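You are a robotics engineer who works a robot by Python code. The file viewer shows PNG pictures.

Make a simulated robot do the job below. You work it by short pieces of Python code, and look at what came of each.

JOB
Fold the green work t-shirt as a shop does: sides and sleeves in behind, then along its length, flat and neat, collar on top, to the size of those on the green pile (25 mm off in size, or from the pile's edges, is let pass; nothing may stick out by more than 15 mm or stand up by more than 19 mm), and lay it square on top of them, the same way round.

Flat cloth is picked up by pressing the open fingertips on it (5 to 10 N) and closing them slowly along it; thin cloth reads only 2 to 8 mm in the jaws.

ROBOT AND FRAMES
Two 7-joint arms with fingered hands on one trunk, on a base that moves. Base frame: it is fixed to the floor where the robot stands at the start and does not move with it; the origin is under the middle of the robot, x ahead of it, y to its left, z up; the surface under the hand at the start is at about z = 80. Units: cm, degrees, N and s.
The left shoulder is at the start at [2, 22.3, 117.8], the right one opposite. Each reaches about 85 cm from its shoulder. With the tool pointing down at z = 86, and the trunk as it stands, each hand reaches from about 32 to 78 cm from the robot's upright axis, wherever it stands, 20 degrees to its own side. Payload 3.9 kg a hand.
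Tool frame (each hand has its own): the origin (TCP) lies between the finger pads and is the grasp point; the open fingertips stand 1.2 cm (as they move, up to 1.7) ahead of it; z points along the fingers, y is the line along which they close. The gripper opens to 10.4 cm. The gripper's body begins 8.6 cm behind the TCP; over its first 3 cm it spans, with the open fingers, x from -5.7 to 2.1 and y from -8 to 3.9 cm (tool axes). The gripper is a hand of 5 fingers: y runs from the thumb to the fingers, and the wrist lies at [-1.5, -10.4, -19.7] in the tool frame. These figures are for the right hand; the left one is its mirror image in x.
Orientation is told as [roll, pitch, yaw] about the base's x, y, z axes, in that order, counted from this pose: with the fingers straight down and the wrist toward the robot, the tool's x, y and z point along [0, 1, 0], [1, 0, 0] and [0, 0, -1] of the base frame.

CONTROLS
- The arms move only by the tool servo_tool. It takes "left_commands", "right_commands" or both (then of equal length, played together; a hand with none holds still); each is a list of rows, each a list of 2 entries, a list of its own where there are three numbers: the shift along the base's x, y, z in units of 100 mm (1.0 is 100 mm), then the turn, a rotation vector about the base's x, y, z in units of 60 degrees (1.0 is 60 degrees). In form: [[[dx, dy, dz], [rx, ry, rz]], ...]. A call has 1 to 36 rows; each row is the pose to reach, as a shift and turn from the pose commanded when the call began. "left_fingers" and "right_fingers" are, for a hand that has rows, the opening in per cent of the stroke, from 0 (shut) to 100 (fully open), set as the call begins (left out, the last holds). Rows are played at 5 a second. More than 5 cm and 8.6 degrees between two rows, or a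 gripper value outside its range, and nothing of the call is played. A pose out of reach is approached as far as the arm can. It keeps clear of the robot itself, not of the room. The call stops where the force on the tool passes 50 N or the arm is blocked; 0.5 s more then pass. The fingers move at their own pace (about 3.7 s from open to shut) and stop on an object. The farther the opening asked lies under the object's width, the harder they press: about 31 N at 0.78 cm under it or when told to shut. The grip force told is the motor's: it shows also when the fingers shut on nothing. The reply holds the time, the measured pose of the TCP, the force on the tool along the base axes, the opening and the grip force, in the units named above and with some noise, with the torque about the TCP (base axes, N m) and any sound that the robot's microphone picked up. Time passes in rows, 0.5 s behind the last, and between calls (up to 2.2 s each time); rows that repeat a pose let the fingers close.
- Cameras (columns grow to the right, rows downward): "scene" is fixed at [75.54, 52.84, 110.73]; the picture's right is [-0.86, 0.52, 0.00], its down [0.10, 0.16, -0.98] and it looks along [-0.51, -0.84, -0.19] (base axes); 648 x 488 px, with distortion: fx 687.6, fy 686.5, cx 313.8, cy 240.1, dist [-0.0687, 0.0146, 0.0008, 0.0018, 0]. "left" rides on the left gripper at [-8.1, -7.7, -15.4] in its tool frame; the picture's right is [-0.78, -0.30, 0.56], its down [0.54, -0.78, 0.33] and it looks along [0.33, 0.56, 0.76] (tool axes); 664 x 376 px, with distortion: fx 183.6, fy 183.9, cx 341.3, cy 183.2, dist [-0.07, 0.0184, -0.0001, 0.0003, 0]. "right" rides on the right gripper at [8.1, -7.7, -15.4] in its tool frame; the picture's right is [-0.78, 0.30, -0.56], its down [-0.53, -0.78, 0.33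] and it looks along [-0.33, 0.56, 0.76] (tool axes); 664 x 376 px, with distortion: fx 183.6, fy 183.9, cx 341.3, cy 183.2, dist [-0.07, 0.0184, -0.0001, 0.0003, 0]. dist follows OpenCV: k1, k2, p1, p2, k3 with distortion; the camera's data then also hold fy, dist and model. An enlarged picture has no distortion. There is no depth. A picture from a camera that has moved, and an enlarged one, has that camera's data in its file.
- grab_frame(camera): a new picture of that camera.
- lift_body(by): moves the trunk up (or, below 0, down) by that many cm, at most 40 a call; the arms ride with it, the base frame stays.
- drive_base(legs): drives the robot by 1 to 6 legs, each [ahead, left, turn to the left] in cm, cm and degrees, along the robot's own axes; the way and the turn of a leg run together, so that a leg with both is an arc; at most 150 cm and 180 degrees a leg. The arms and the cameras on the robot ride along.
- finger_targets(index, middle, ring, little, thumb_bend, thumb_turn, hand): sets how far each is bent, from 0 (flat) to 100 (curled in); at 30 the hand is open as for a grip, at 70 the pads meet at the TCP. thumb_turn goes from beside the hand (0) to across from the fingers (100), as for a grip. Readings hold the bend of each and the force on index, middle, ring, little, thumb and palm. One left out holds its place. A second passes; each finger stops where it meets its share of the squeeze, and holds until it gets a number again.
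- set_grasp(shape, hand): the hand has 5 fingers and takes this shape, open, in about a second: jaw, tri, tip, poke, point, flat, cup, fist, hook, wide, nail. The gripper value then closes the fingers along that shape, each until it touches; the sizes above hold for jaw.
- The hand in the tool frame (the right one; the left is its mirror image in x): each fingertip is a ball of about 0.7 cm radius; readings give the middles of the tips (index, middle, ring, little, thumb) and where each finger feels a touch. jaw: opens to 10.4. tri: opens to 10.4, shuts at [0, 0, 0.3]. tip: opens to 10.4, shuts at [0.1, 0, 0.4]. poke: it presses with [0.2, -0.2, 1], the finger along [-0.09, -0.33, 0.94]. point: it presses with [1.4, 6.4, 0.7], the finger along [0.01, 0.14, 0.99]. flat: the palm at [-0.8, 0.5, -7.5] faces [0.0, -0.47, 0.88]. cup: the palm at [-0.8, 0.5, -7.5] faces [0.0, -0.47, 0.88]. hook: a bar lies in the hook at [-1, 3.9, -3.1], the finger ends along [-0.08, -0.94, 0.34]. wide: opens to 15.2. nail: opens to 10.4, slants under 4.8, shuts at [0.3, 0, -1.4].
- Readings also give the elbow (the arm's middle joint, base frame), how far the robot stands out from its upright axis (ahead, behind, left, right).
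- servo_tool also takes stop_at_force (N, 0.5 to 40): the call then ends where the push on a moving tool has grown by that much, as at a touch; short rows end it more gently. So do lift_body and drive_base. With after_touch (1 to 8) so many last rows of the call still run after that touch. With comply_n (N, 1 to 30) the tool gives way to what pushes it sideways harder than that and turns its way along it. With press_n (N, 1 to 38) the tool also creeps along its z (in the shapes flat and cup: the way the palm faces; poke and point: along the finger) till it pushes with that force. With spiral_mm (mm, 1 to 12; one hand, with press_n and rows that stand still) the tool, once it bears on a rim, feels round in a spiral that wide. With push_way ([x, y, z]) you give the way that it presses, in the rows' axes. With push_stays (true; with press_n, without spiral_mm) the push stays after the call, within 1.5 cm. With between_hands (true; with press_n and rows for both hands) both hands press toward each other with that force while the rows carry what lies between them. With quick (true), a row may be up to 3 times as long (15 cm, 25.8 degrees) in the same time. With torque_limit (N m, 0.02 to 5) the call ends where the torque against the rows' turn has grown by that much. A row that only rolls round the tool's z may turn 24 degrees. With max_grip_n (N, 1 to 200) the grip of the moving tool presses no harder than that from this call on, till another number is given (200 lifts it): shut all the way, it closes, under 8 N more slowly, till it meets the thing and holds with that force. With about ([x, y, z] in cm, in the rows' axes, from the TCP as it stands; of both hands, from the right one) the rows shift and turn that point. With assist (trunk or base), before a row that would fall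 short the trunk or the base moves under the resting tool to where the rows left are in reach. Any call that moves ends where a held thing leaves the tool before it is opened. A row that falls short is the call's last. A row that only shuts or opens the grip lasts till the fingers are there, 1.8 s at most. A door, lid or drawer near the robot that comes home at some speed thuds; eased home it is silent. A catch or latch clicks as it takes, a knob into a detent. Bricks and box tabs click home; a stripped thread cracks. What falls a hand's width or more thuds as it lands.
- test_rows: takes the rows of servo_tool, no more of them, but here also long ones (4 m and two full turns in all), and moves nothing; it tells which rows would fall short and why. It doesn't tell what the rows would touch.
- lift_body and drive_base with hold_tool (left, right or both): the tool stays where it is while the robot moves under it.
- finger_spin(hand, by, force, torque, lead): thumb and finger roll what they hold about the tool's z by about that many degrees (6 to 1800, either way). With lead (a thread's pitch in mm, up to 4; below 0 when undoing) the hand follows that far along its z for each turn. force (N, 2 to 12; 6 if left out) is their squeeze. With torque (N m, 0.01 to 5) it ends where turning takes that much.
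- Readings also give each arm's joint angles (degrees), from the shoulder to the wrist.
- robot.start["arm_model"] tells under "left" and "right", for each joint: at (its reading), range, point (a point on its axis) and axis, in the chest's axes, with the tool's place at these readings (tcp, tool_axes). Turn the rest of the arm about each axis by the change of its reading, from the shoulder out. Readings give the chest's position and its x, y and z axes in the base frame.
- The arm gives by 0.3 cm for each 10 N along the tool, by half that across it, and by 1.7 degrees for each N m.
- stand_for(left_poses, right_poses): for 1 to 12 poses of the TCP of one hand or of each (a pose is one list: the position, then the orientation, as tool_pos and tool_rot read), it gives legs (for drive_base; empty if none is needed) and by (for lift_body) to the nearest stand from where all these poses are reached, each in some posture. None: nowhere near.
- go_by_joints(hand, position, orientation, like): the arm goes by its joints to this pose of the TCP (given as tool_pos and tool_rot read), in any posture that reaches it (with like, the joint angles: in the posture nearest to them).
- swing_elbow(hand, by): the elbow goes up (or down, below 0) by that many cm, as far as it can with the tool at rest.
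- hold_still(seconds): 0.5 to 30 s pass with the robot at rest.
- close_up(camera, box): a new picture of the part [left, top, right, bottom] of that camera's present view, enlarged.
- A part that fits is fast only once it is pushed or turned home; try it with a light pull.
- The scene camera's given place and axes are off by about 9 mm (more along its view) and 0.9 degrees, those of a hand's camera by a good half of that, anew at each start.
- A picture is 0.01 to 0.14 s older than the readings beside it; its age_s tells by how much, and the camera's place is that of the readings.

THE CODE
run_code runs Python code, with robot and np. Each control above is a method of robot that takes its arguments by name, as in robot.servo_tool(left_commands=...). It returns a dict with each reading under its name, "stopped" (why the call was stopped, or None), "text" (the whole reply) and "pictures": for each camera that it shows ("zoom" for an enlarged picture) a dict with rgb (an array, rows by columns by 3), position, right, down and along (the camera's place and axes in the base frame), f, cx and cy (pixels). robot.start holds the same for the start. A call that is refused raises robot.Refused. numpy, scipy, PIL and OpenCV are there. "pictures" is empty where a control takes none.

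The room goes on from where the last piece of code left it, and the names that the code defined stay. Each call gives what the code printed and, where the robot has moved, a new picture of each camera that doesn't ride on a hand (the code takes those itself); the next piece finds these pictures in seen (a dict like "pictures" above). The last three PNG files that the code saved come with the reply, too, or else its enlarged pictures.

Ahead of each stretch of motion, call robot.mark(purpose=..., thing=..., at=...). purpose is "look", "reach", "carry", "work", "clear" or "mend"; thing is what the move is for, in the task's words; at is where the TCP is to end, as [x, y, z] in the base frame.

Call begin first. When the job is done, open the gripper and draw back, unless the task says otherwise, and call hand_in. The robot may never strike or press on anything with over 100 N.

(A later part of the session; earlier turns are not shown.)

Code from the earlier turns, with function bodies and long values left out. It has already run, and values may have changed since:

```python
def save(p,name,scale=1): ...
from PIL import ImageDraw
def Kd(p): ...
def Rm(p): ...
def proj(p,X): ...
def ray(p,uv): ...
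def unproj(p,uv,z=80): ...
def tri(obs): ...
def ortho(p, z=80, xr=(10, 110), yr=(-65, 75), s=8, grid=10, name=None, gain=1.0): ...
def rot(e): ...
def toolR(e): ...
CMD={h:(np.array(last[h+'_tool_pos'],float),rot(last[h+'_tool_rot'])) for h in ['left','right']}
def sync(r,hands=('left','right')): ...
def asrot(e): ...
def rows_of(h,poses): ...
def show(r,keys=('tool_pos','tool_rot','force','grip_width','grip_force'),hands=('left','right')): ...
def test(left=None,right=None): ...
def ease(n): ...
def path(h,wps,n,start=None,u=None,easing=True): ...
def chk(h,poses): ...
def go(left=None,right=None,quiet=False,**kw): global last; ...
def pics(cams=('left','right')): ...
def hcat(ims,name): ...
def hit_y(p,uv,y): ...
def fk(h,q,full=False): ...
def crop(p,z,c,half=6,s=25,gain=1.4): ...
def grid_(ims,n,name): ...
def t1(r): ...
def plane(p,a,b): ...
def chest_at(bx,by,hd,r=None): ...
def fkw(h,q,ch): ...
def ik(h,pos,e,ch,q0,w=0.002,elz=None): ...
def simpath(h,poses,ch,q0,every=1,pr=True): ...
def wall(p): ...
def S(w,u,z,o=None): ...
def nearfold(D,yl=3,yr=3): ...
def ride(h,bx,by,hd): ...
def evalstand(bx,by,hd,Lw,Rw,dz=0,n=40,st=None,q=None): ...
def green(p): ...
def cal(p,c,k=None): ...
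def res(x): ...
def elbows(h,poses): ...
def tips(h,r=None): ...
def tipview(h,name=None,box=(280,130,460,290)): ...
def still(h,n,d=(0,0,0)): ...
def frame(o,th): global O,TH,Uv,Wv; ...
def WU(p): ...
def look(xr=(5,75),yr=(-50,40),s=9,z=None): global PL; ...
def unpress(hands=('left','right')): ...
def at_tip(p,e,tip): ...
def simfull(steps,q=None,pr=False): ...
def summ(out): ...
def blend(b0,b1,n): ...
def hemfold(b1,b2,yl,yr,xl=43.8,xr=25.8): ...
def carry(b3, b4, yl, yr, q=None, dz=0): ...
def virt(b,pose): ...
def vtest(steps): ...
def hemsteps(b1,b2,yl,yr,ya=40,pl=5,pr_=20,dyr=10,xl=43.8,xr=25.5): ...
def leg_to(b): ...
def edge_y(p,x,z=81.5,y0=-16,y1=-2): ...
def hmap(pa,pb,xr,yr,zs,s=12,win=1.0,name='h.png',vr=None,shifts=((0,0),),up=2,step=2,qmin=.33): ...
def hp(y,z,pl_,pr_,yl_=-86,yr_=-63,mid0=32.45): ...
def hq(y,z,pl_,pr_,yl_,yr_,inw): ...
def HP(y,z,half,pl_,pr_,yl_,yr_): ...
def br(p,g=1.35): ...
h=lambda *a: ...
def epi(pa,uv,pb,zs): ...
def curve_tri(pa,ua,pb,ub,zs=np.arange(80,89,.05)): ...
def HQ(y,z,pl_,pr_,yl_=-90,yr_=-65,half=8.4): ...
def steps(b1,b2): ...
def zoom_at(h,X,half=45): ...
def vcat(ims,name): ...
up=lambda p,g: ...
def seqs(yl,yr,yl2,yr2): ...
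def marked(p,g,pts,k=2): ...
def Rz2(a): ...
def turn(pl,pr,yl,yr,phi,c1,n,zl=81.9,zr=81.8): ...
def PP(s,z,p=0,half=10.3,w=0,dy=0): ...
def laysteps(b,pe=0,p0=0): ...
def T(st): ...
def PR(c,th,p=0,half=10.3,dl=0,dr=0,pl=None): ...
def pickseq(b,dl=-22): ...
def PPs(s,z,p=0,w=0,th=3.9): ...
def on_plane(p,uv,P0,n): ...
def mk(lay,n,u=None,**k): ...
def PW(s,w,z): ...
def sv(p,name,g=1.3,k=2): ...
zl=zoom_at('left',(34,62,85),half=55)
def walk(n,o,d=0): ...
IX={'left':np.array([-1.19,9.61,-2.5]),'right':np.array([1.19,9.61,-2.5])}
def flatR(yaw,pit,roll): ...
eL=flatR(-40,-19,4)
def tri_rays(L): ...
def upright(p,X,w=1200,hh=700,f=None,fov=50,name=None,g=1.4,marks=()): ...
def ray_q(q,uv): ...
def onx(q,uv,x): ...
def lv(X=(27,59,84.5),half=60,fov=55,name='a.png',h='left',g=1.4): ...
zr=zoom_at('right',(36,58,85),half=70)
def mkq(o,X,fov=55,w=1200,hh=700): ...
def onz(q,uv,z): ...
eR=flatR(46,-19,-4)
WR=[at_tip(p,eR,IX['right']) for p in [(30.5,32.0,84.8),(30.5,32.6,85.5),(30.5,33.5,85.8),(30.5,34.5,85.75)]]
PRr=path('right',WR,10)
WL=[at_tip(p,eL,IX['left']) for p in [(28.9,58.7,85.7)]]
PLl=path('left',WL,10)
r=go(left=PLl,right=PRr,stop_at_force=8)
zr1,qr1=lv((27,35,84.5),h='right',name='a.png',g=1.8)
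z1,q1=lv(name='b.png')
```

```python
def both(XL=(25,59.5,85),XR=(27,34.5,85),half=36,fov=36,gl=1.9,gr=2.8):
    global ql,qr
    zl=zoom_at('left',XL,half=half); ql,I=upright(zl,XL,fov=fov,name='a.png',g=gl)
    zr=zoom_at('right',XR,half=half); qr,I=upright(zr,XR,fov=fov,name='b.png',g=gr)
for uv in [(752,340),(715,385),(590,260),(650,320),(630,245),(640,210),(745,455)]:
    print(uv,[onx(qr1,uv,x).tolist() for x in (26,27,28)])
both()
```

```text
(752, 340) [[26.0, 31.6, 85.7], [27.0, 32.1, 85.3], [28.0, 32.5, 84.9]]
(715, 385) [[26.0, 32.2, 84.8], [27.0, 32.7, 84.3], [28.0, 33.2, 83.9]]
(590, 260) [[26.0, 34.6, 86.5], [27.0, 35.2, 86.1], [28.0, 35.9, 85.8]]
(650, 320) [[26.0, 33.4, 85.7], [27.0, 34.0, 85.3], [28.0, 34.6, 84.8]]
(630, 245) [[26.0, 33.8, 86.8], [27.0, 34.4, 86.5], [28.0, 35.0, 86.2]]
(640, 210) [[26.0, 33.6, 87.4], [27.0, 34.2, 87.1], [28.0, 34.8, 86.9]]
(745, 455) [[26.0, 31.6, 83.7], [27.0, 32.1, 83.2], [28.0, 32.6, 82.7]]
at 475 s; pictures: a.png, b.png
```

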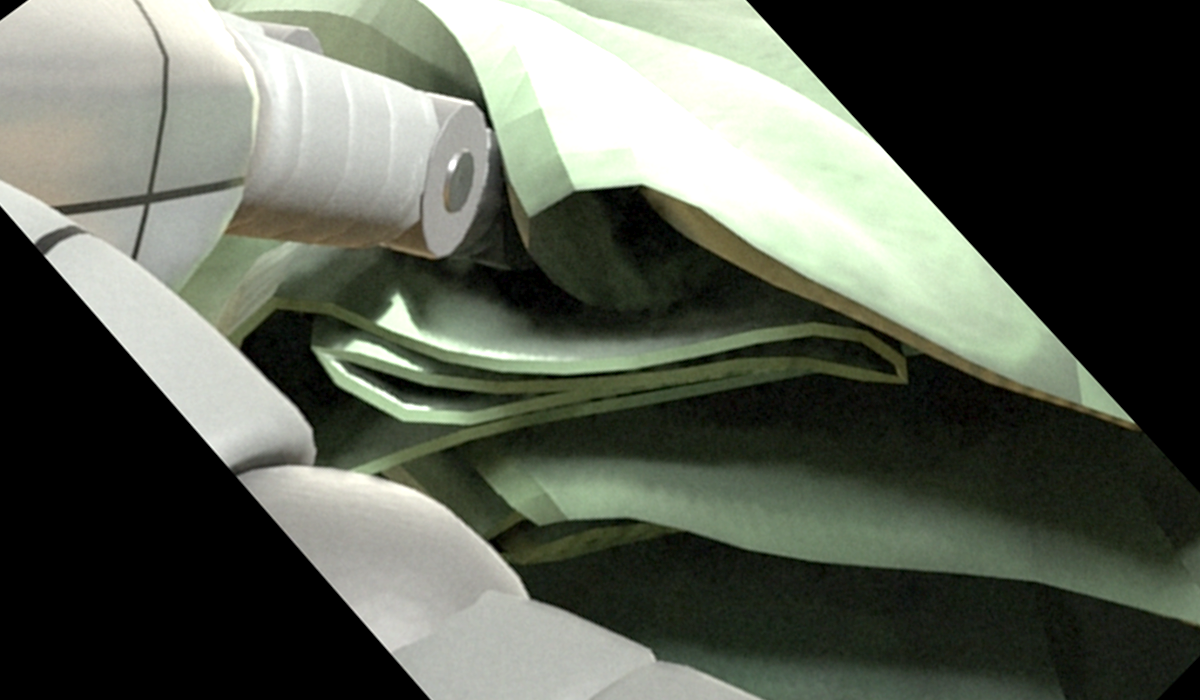

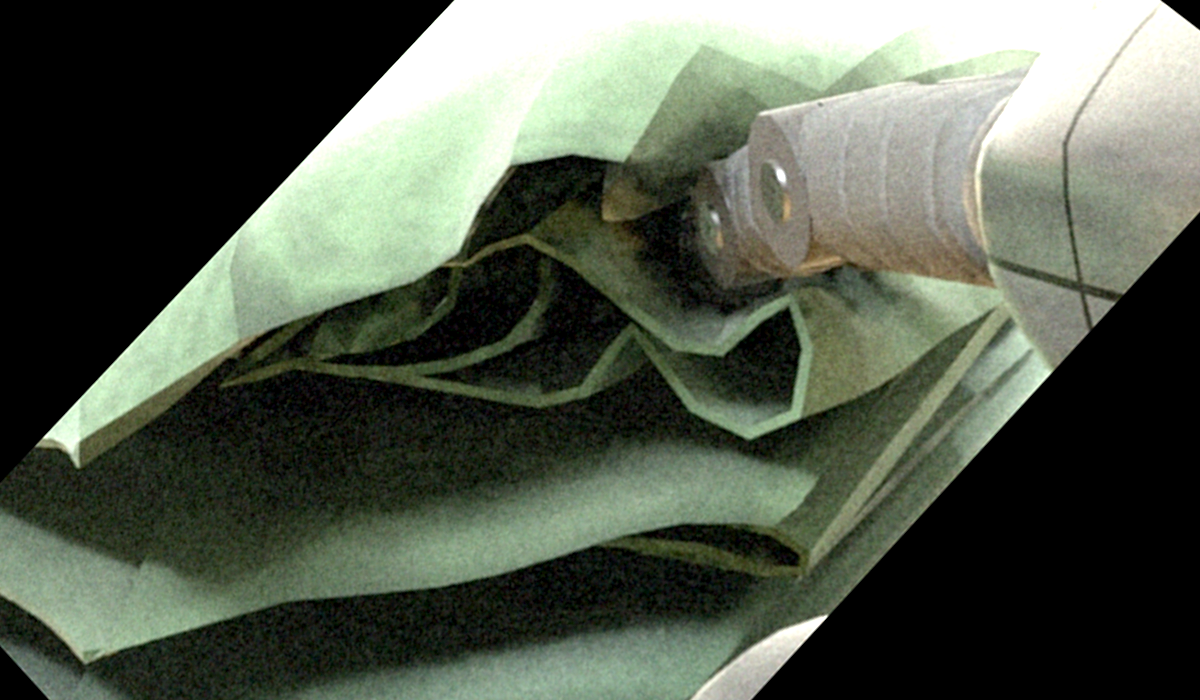

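```python
def hold(h,n): return [CMD[h]]*n
def slide(h,d,n,n0=3):
    p,e=CMD[h]; t=ease(n); return [(p,e)]*n0+[(p+np.array(d,float)*k,e) for k in t]
robot.mark(purpose='mend',thing='green work t-shirt',at=(CMD['left'][0]+[0.3,-4,0]).round(1).tolist())
r=go(left=slide('left',(0.3,-4,0),10),right=slide('right',(0,1.2,0),10),press_n=3,push_way=[0,0,-1])
print(tips('right')[:3].round(1),r['right_finger forces'],tips('left')[:3].round(1),r['left_finger forces'])
both(XL=(25,58,85),half=45,fov=44)
```

```text
t 478.4 stopped None
  left {'tool_pos': [23.82, 61.27, 79.44], 'tool_rot': [4.1, -19.4, -41.0], 'force': [-0.1, 1.9, 2.2], 'grip_width': 16.95, 'grip_force': 0.0}
  right {'tool_pos': [25.85, 28.55, 79.3], 'tool_rot': [-4.5, -19.4, 47.5], 'force': [0.4, -2.2, 2.4], 'grip_width': 16.86, 'grip_force': 0.1}
[[30.5 35.5 84.9]
 [32.9 34.8 84.8]
 [33.9 32.5 85. ]] [0.1, 0.0, 0.0, 0.1, 0.0, 0.1] [[29.2 54.8 84.9]
 [31.6 56.  85.1]
 [32.1 58.1 85.1]] [0.0, 0.0, 0.0, 0.0, 0.0, 0.0]
at 479 s; pictures: scene, a.png, b.png
```

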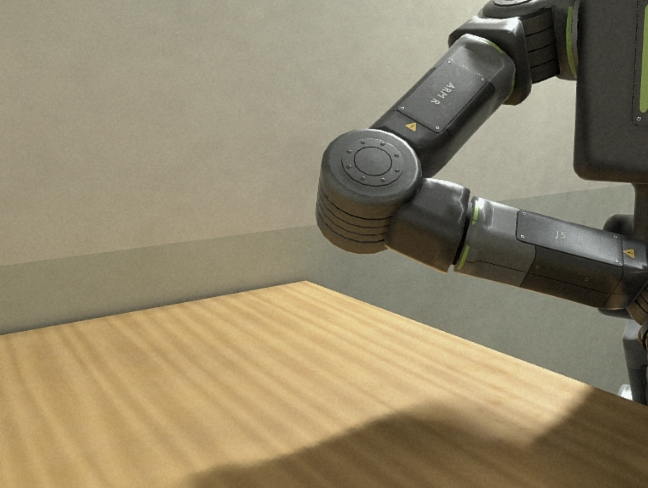

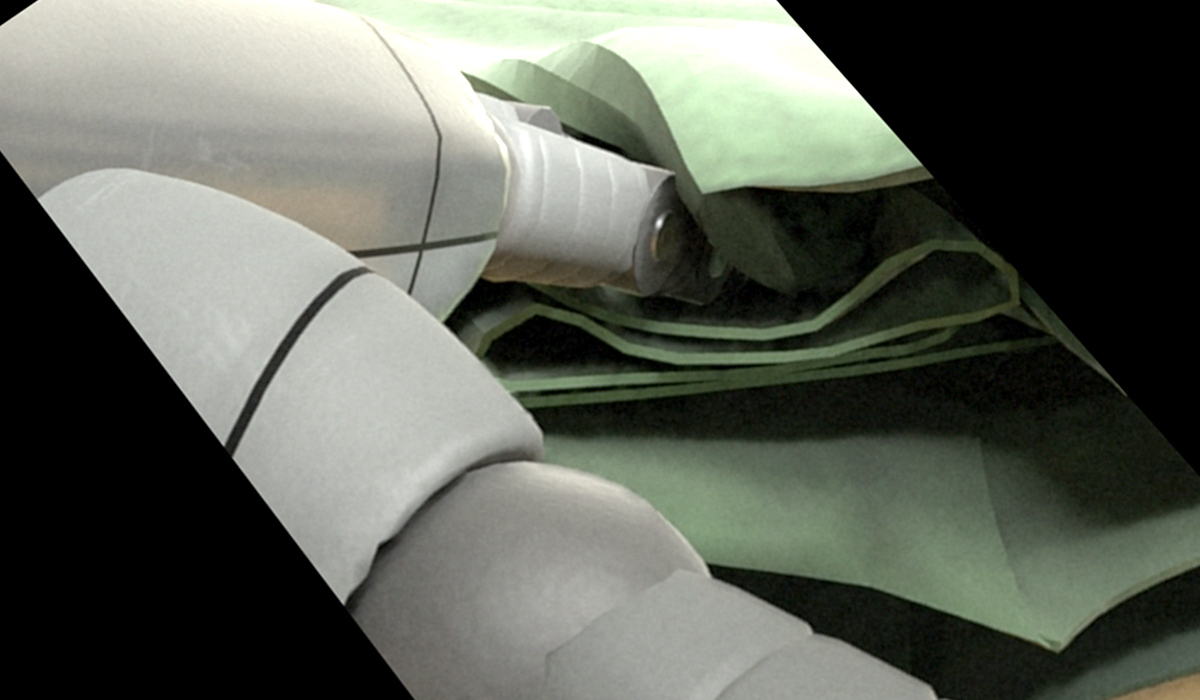

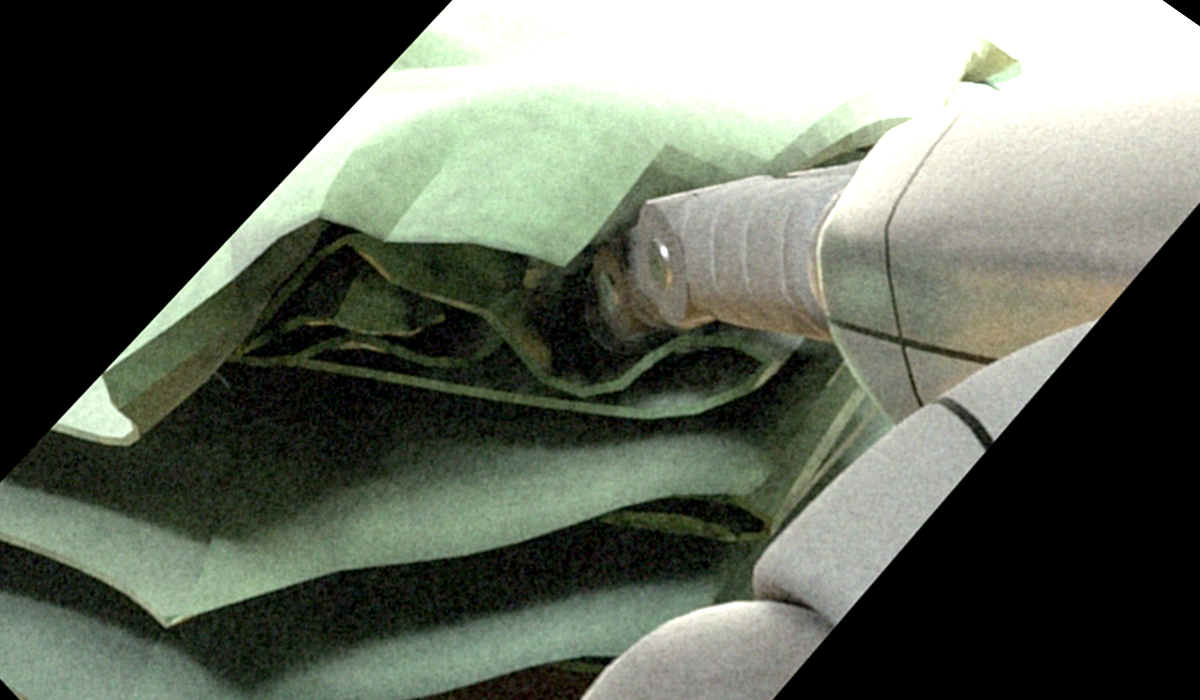

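```python
for nm,uv,xs in [('flap corner',(1015,300),(23,24,25)),('upper corner',(705,190),(24,24.5)),('inner nose',(480,350),(25,)),('pile tip',(1058,650),(21.5,))]:
    print(nm,[onx(ql,uv,x).tolist() for x in xs])
for nm,uv,xs in [('flap corner',(235,355),(24,25)),('upper corner',(565,263),(26,26.8)),('nose',(790,355),(27,28)),('pile tip',(168,626),(22.9,)),('my tip',(135,440),(22.8,))]:
    print(nm,[onx(qr,uv,x).tolist() for x in xs])
def wide(gl=1.5,gr=2.0):
    global wl,wr,zl,zr
    zl=zoom_at('left',(26,52,85),half=95); wl,I=upright(zl,(27,53,85),fov=80,name='a.png',g=gl)
    zr=zoom_at('right',(26,41,85),half=95); wr,I=upright(zr,(27,40,85),fov=80,name='b.png',g=gr)
wide()
```

```text
flap corner [[23.0, 53.7, 85.9], [24.0, 53.1, 85.5], [25.0, 52.4, 85.2]]
upper corner [[24.0, 57.1, 87.1], [24.5, 56.9, 87.0]]
inner nose [[25.0, 59.5, 85.1]]
pile tip [[21.5, 53.6, 82.2]]
flap corner [[24.0, 38.0, 85.3], [25.0, 38.9, 84.8]]
upper corner [[26.0, 34.5, 86.4], [26.8, 34.9, 86.2]]
nose [[27.0, 31.9, 85.3], [28.0, 32.3, 85.0]]
pile tip [[22.9, 38.4, 82.0]]
my tip [[22.8, 38.5, 84.5]]
at 479 s; pictures: a.png, b.png
```

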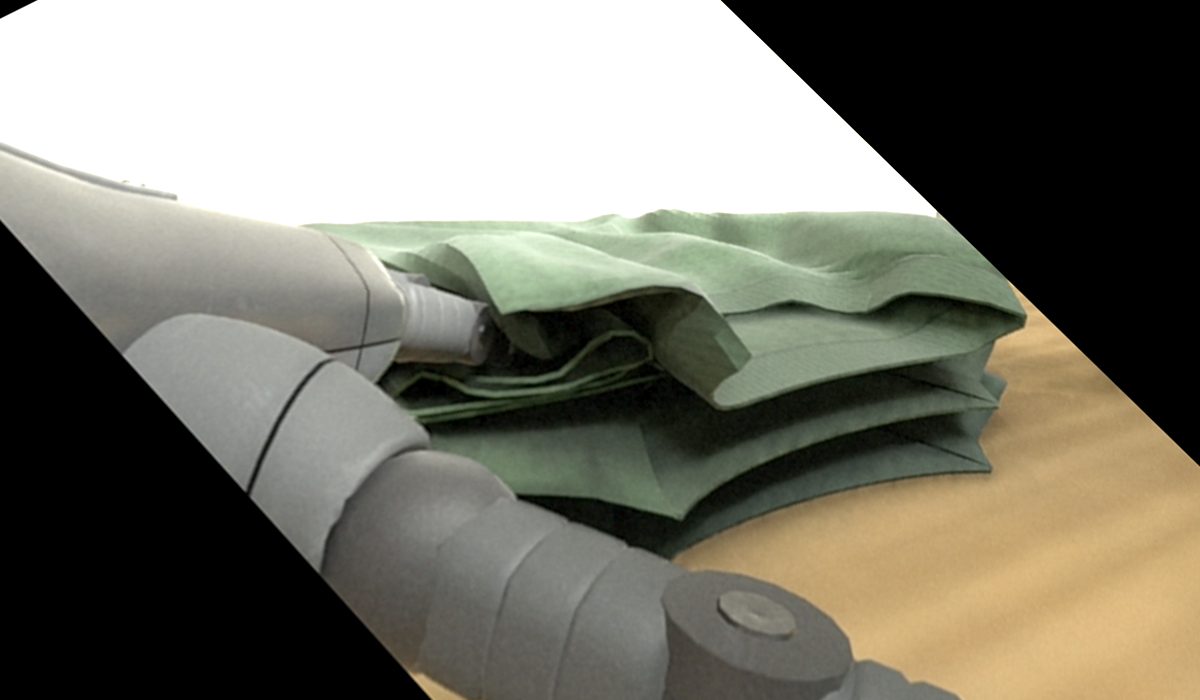

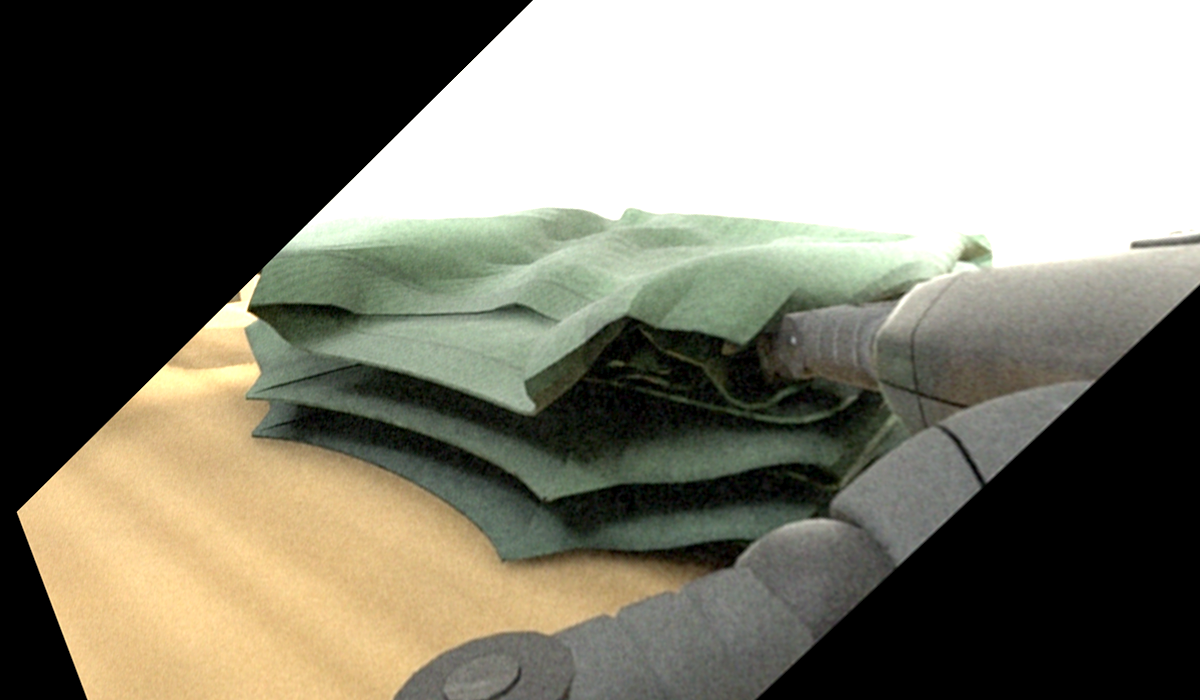

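```python
robot.mark(purpose='mend',thing='green work t-shirt',at=(CMD['left'][0]+[0.3,-3.2,0]).round(1).tolist())
r=go(left=slide('left',(0.4,-3.2,0),9,n0=1),press_n=3,push_way=[0,0,-1])
print(tips('right')[:3].round(1),tips('left')[:3].round(1))
wide(); 
zz=zoom_at('left',(25,56,85),half=45); ql,I=upright(zz,(25,56,85),fov=44,name='c.png',g=1.9)
```

```text
t 481.1 stopped None
  left {'tool_pos': [24.24, 58.03, 79.36], 'tool_rot': [4.0, -19.6, -40.9], 'force': [-0.3, 2.4, 2.7], 'grip_width': 16.95, 'grip_force': 0.0}
  right {'tool_pos': [25.85, 28.59, 79.33], 'tool_rot': [-4.5, -19.3, 47.5], 'force': [0.2, -1.8, 1.9], 'grip_width': 16.86, 'grip_force': 0.1}
[[30.5 35.6 84.9]
 [32.9 34.9 84.9]
 [33.9 32.5 85. ]] [[29.7 51.5 85.1]
 [32.  52.8 85. ]
 [32.5 54.9 85. ]]
at 482 s; pictures: scene, a.png, b.png, c.png
```

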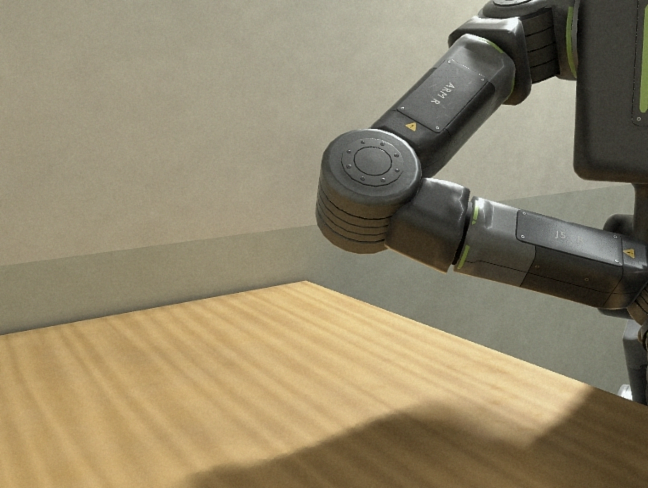

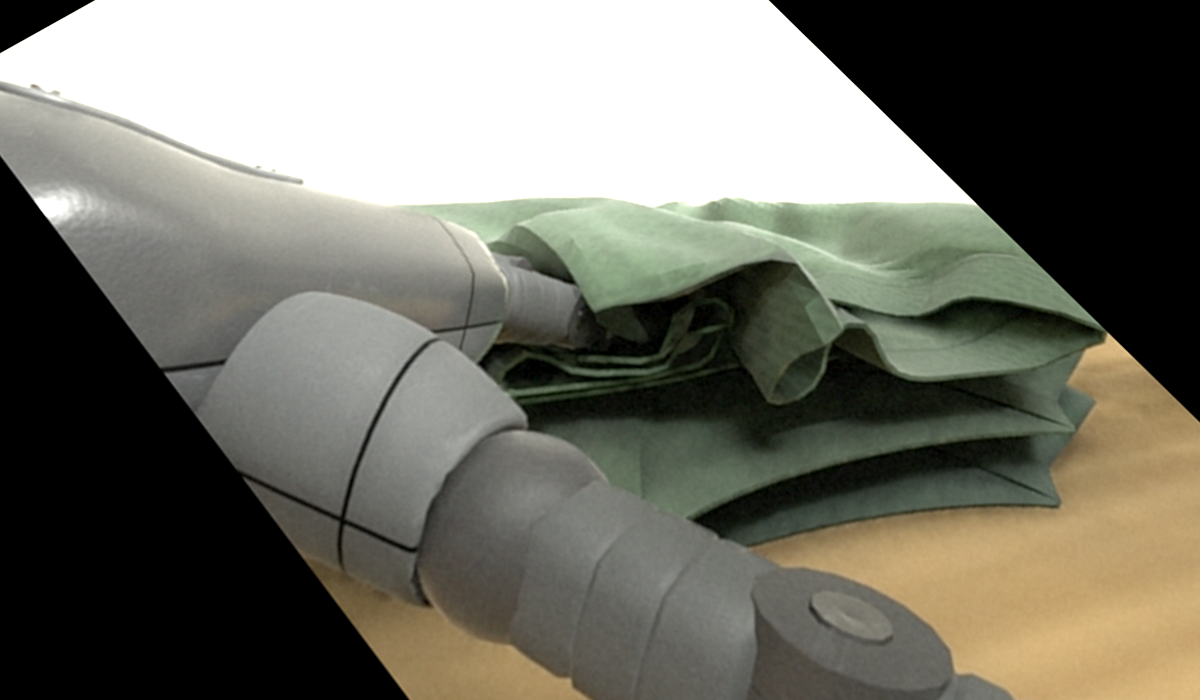

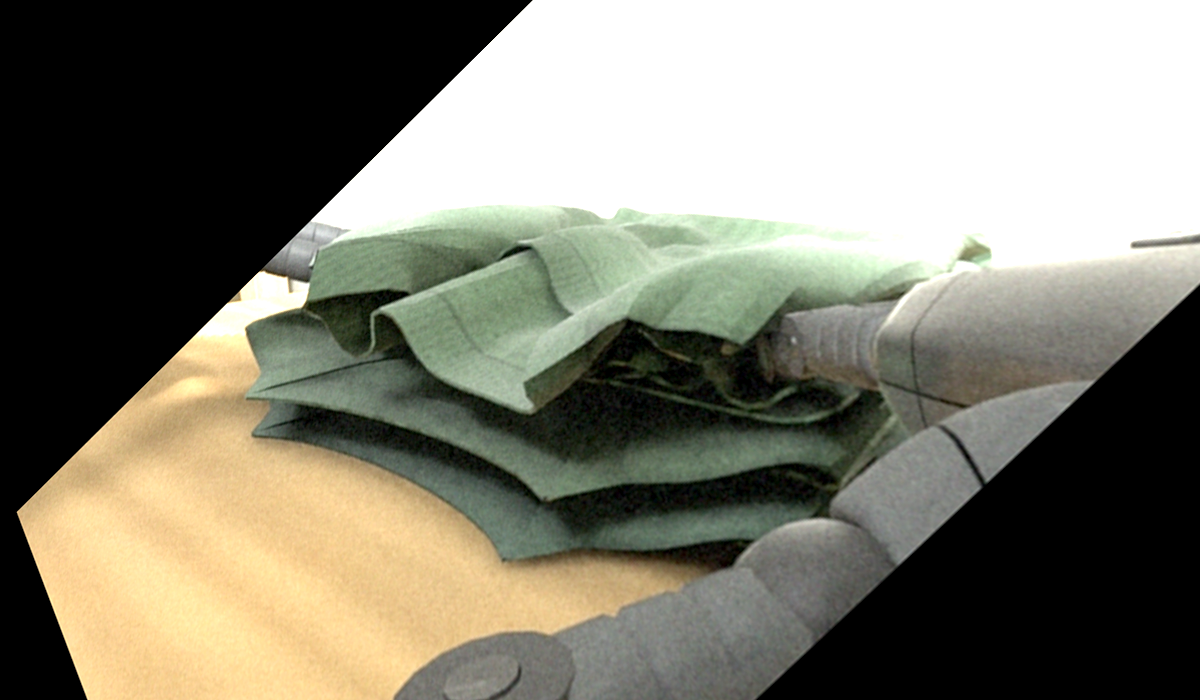

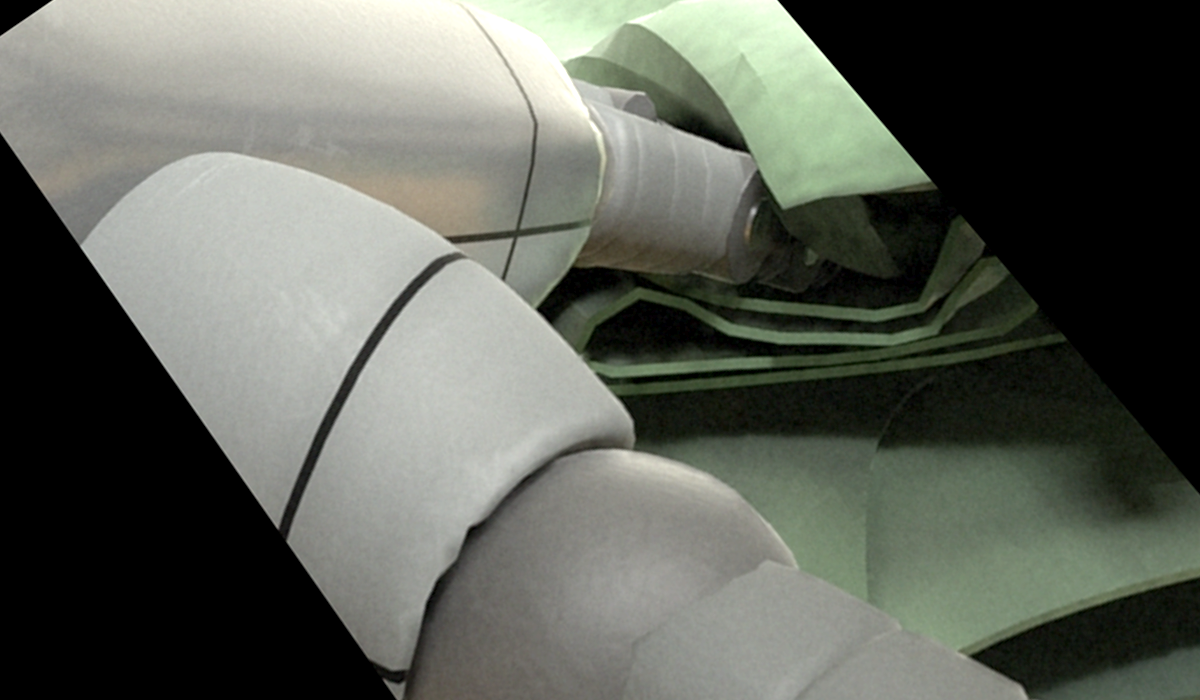

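```python
WL=[at_tip(p,eL,IX['left']) for p in [(29.7,51.7,86.0),(29.5,53,86.9),(29.0,57.5,86.9)]]
WR=[at_tip(p,eR,IX['right']) for p in [(30.5,35.5,85.8),(30.5,35.2,86.6),(30.5,33.9,86.7)]]
robot.mark(purpose='mend',thing='green work t-shirt',at=WL[-1][0].round(1).tolist())
r=go(left=path('left',WL,12,u=[0,.18,.4,1]),right=path('right',WR,12,u=[0,.18,.4,1]))
print(tips('right')[:3].round(1),tips('left')[:3].round(1))
wide()
```

```text
t 484.7 stopped stopped in row 12 (left hand): the held thing left the tool; the commanded pose is now the measured one
  left {'tool_pos': [23.68, 64.03, 81.29], 'tool_rot': [4.6, -18.3, -42.0], 'force': [-0.3, -0.4, -0.3], 'grip_width': 16.89, 'grip_force': 0.0}
  right {'tool_pos': [25.92, 26.88, 81.24], 'tool_rot': [-4.2, -18.6, 47.5], 'force': [0.2, -0.7, 0.2], 'grip_width': 16.83, 'grip_force': 0.0}
[[30.6 33.9 86.5]
 [33.  33.2 86.5]
 [34.  30.9 86.8]] [[29.2 57.4 86.5]
 [31.3 58.5 86.6]
 [31.9 60.6 86.8]]
at 485 s; pictures: scene, a.png, b.png
```

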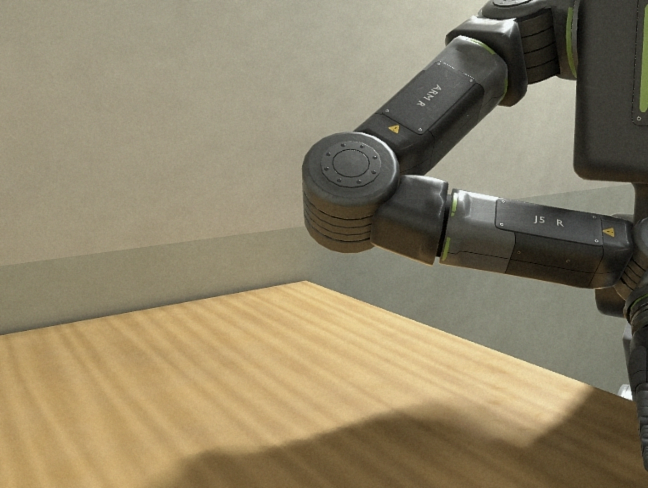

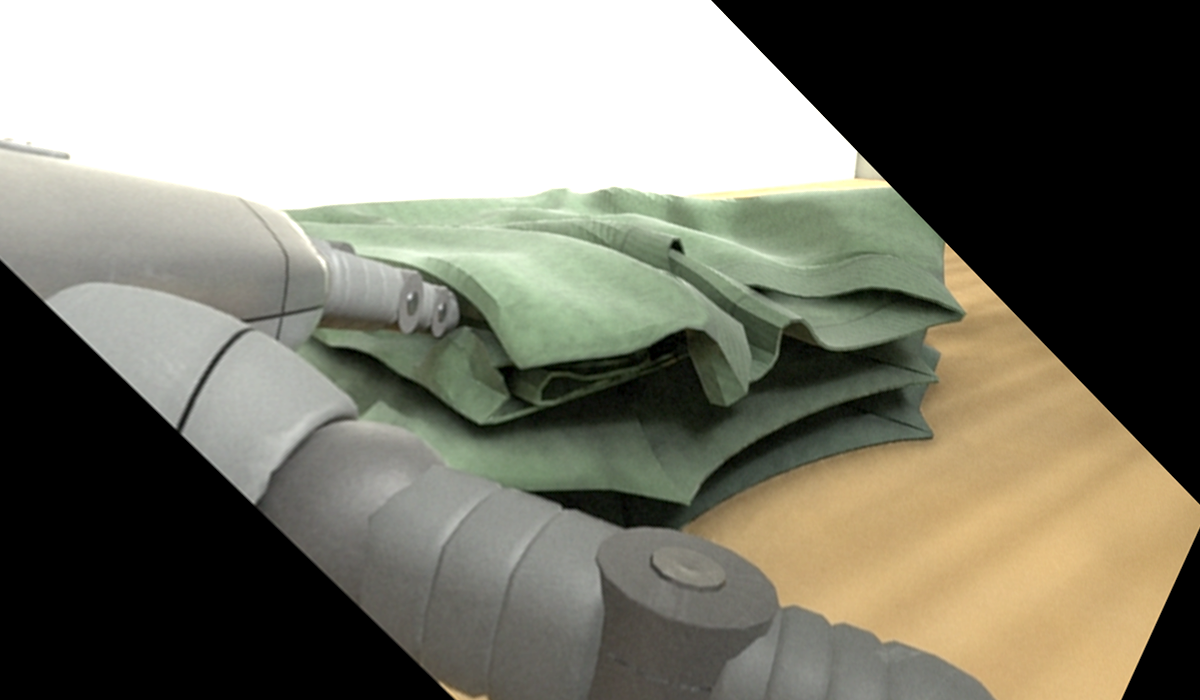

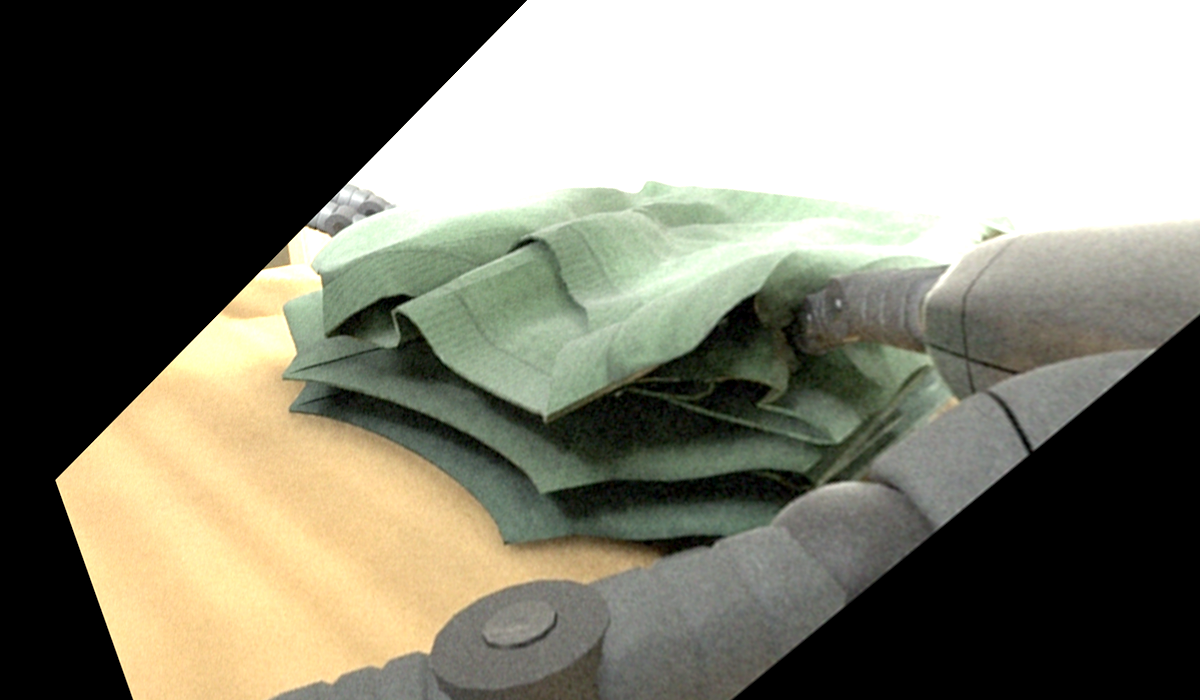

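```python
for nm,uv,xs in [('lower nose',(485,422),(25,25.5,26)),('inner nose',(520,385),(25,25.5)),('upper corner',(520,368),(24,24.5)),('pile tip',(688,503),(21.5,)),('my tip',(727,405),(21,21.5)),('pile corner',(375,405),(26,27,28))]:
    print(nm,[onx(wl,uv,x).tolist() for x in xs])
for nm,uv,xs in [('upper corner',(760,300),(26,26.8)),('nose',(838,443),(27,27.5,28)),('pile tip',(545,492),(22.9,)),('my tip',(547,420),(22.8,)),('pile corner',(815,480),(27.5,28,28.8))]:
    print(nm,[onx(wr,uv,x).tolist() for x in xs])
both(XL=(26,56.5,85),XR=(27,35,85),half=45,fov=44,gl=1.6,gr=2.4)
```

```text
lower nose [[25.0, 58.1, 84.5], [25.5, 57.8, 84.2], [26.0, 57.6, 84.0]]
inner nose [[25.0, 57.0, 85.3], [25.5, 56.7, 85.1]]
upper corner [[24.0, 57.4, 86.2], [24.5, 57.2, 86.0]]
pile tip [[21.5, 53.8, 82.3]]
my tip [[21.0, 53.0, 85.2], [21.5, 52.5, 84.9]]
pile corner [[26.0, 60.6, 85.2], [27.0, 60.4, 84.8], [28.0, 60.1, 84.4]]
upper corner [[26.0, 33.5, 88.2], [26.8, 33.9, 88.0]]
nose [[27.0, 31.5, 84.6], [27.5, 31.7, 84.4], [28.0, 31.9, 84.1]]
pile tip [[22.9, 38.2, 82.1]]
my tip [[22.8, 37.9, 84.5]]
pile corner [[27.5, 32.2, 83.0], [28.0, 32.5, 82.7], [28.8, 32.8, 82.2]]
at 485 s; pictures: a.png, b.png
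```

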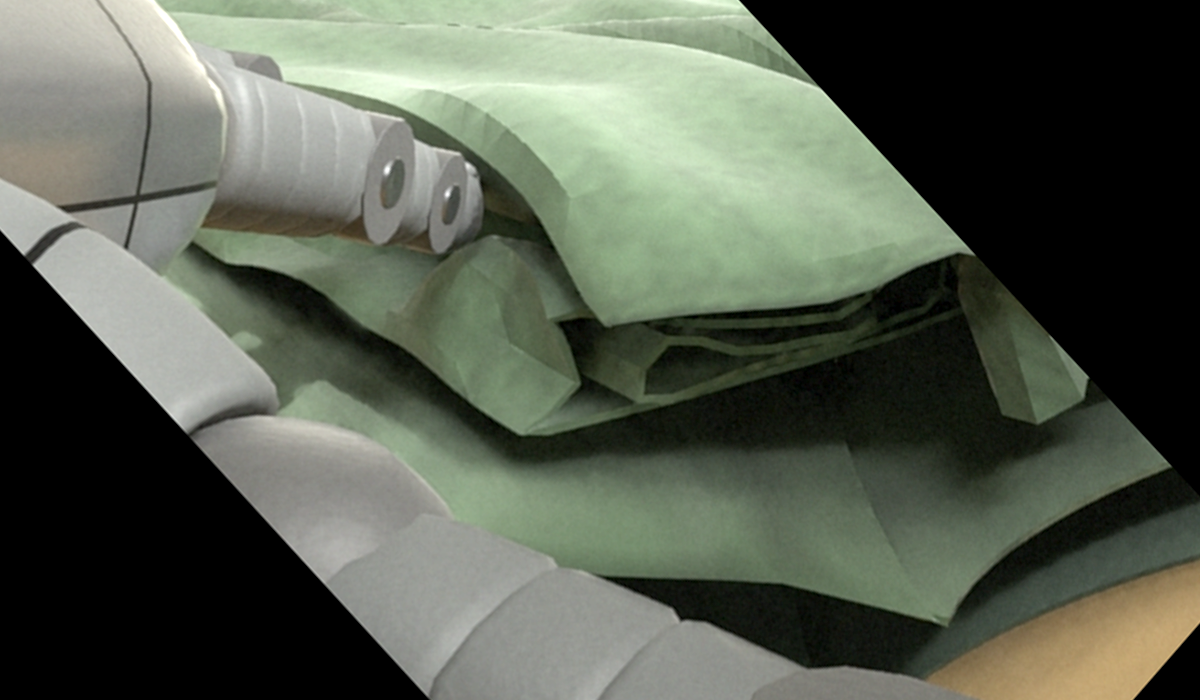

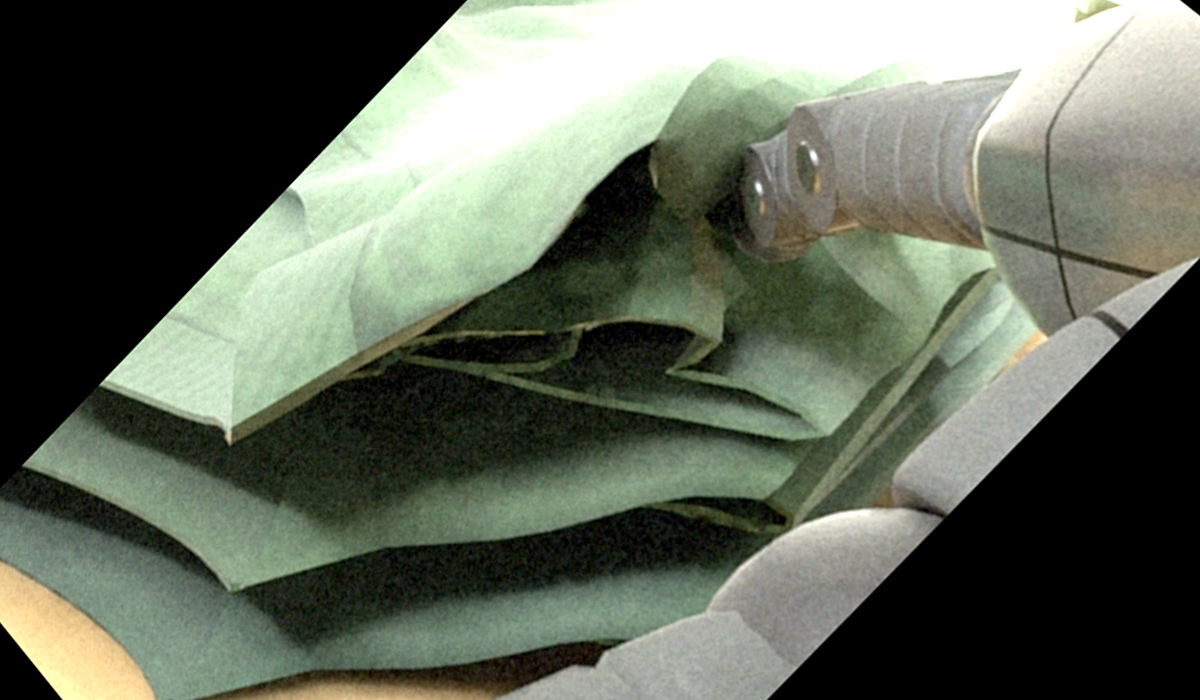

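```python
tl=tips('left')[0]; tr=tips('right')[0]
VL=(np.array([30.,64,98.5]),(0,0,-18)); VR=(np.array([31.5,30,98.5]),(0,0,28))
WL=[at_tip(tl+[0,1.5,0.8],eL,IX['left']),at_tip(tl+[1.5,3,4.5],flatR(-36,-15,3),IX['left']),VL]
WR=[at_tip(tr+[0,-2.2,0.3],eR,IX['right']),at_tip(tr+[1.5,-3.8,4.2],flatR(43,-15,-3),IX['right']),VR]
PLl=path('left',WL,15,u=[0,.16,.42,1]);PRr=path('right',WR,15,u=[0,.16,.42,1])
print(test(left=PLl,right=PRr)['text'][:60]); elbows('left',PLl); elbows('right',PRr)
robot.mark(purpose='mend',thing='green work t-shirt',at=VL[0].tolist())
r=go(left=PLl,right=PRr)
```

```text
every row is in reach
left fingertips at the last pose, as n
left err 0.00 min wall 121.3 min elbow z 109.2 end elbow [ -9.3  64.9 114.7] q [ 62.  71. -55.  93.  95. -63. -24.]
right err 0.00 min wall 46.7 min elbow z 103.1 end elbow [ 39.4  -0.9 112. ] q [  77.   11.  -80.  119.   42. -106.   90.]
t 486.5 stopped stopped in row 6 (right hand): the held thing left the tool; the commanded pose is now the measured one
  left {'tool_pos': [24.19, 66.38, 84.11], 'tool_rot': [3.6, -16.7, -38.7], 'force': [0.1, 0.2, -0.4], 'grip_width': 16.89, 'grip_force': 0.1}
  right {'tool_pos': [26.26, 23.5, 83.67], 'tool_rot': [-3.5, -16.6, 45.1], 'force': [0.2, -0.9, 0.3], 'grip_width': 16.83, 'grip_force': 0.1}
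at 486 s; pictures: scene
```

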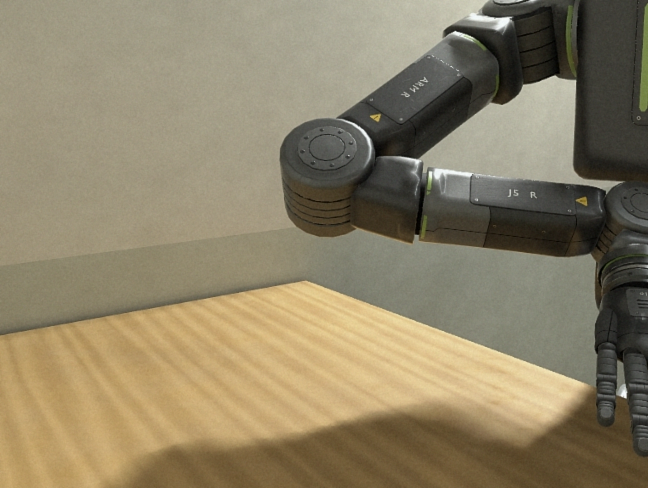

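```python
def top(z=85.5,name='o.png',xr=(16,64),yr=(26,68),s=16):
    global PT
    PT=pics(); PT={c:cal(PT[c],c) for c in PT}
    ims=[]
    for c in PT:
        I=ortho(PT[c],z=z,xr=xr,yr=yr,s=s,grid=5,gain=1.35);D=ImageDraw.Draw(I)
        pts=[(56.2,62.3),(58.0,35.4),(26.8,32.9),(23,39.4),(21.8,53.4),(24.5,60),(56.2,62.3)]
        D.line([((yr[1]-y)*s,(xr[1]-x)*s) for x,y in pts],fill=(255,0,0));ims.append(I)
    hcat(ims,name)
top(); sv(PT['left'],'a.png'); sv(PT['right'],'b.png')
```

```text
at 486 s; pictures: o.png, a.png, b.png
```

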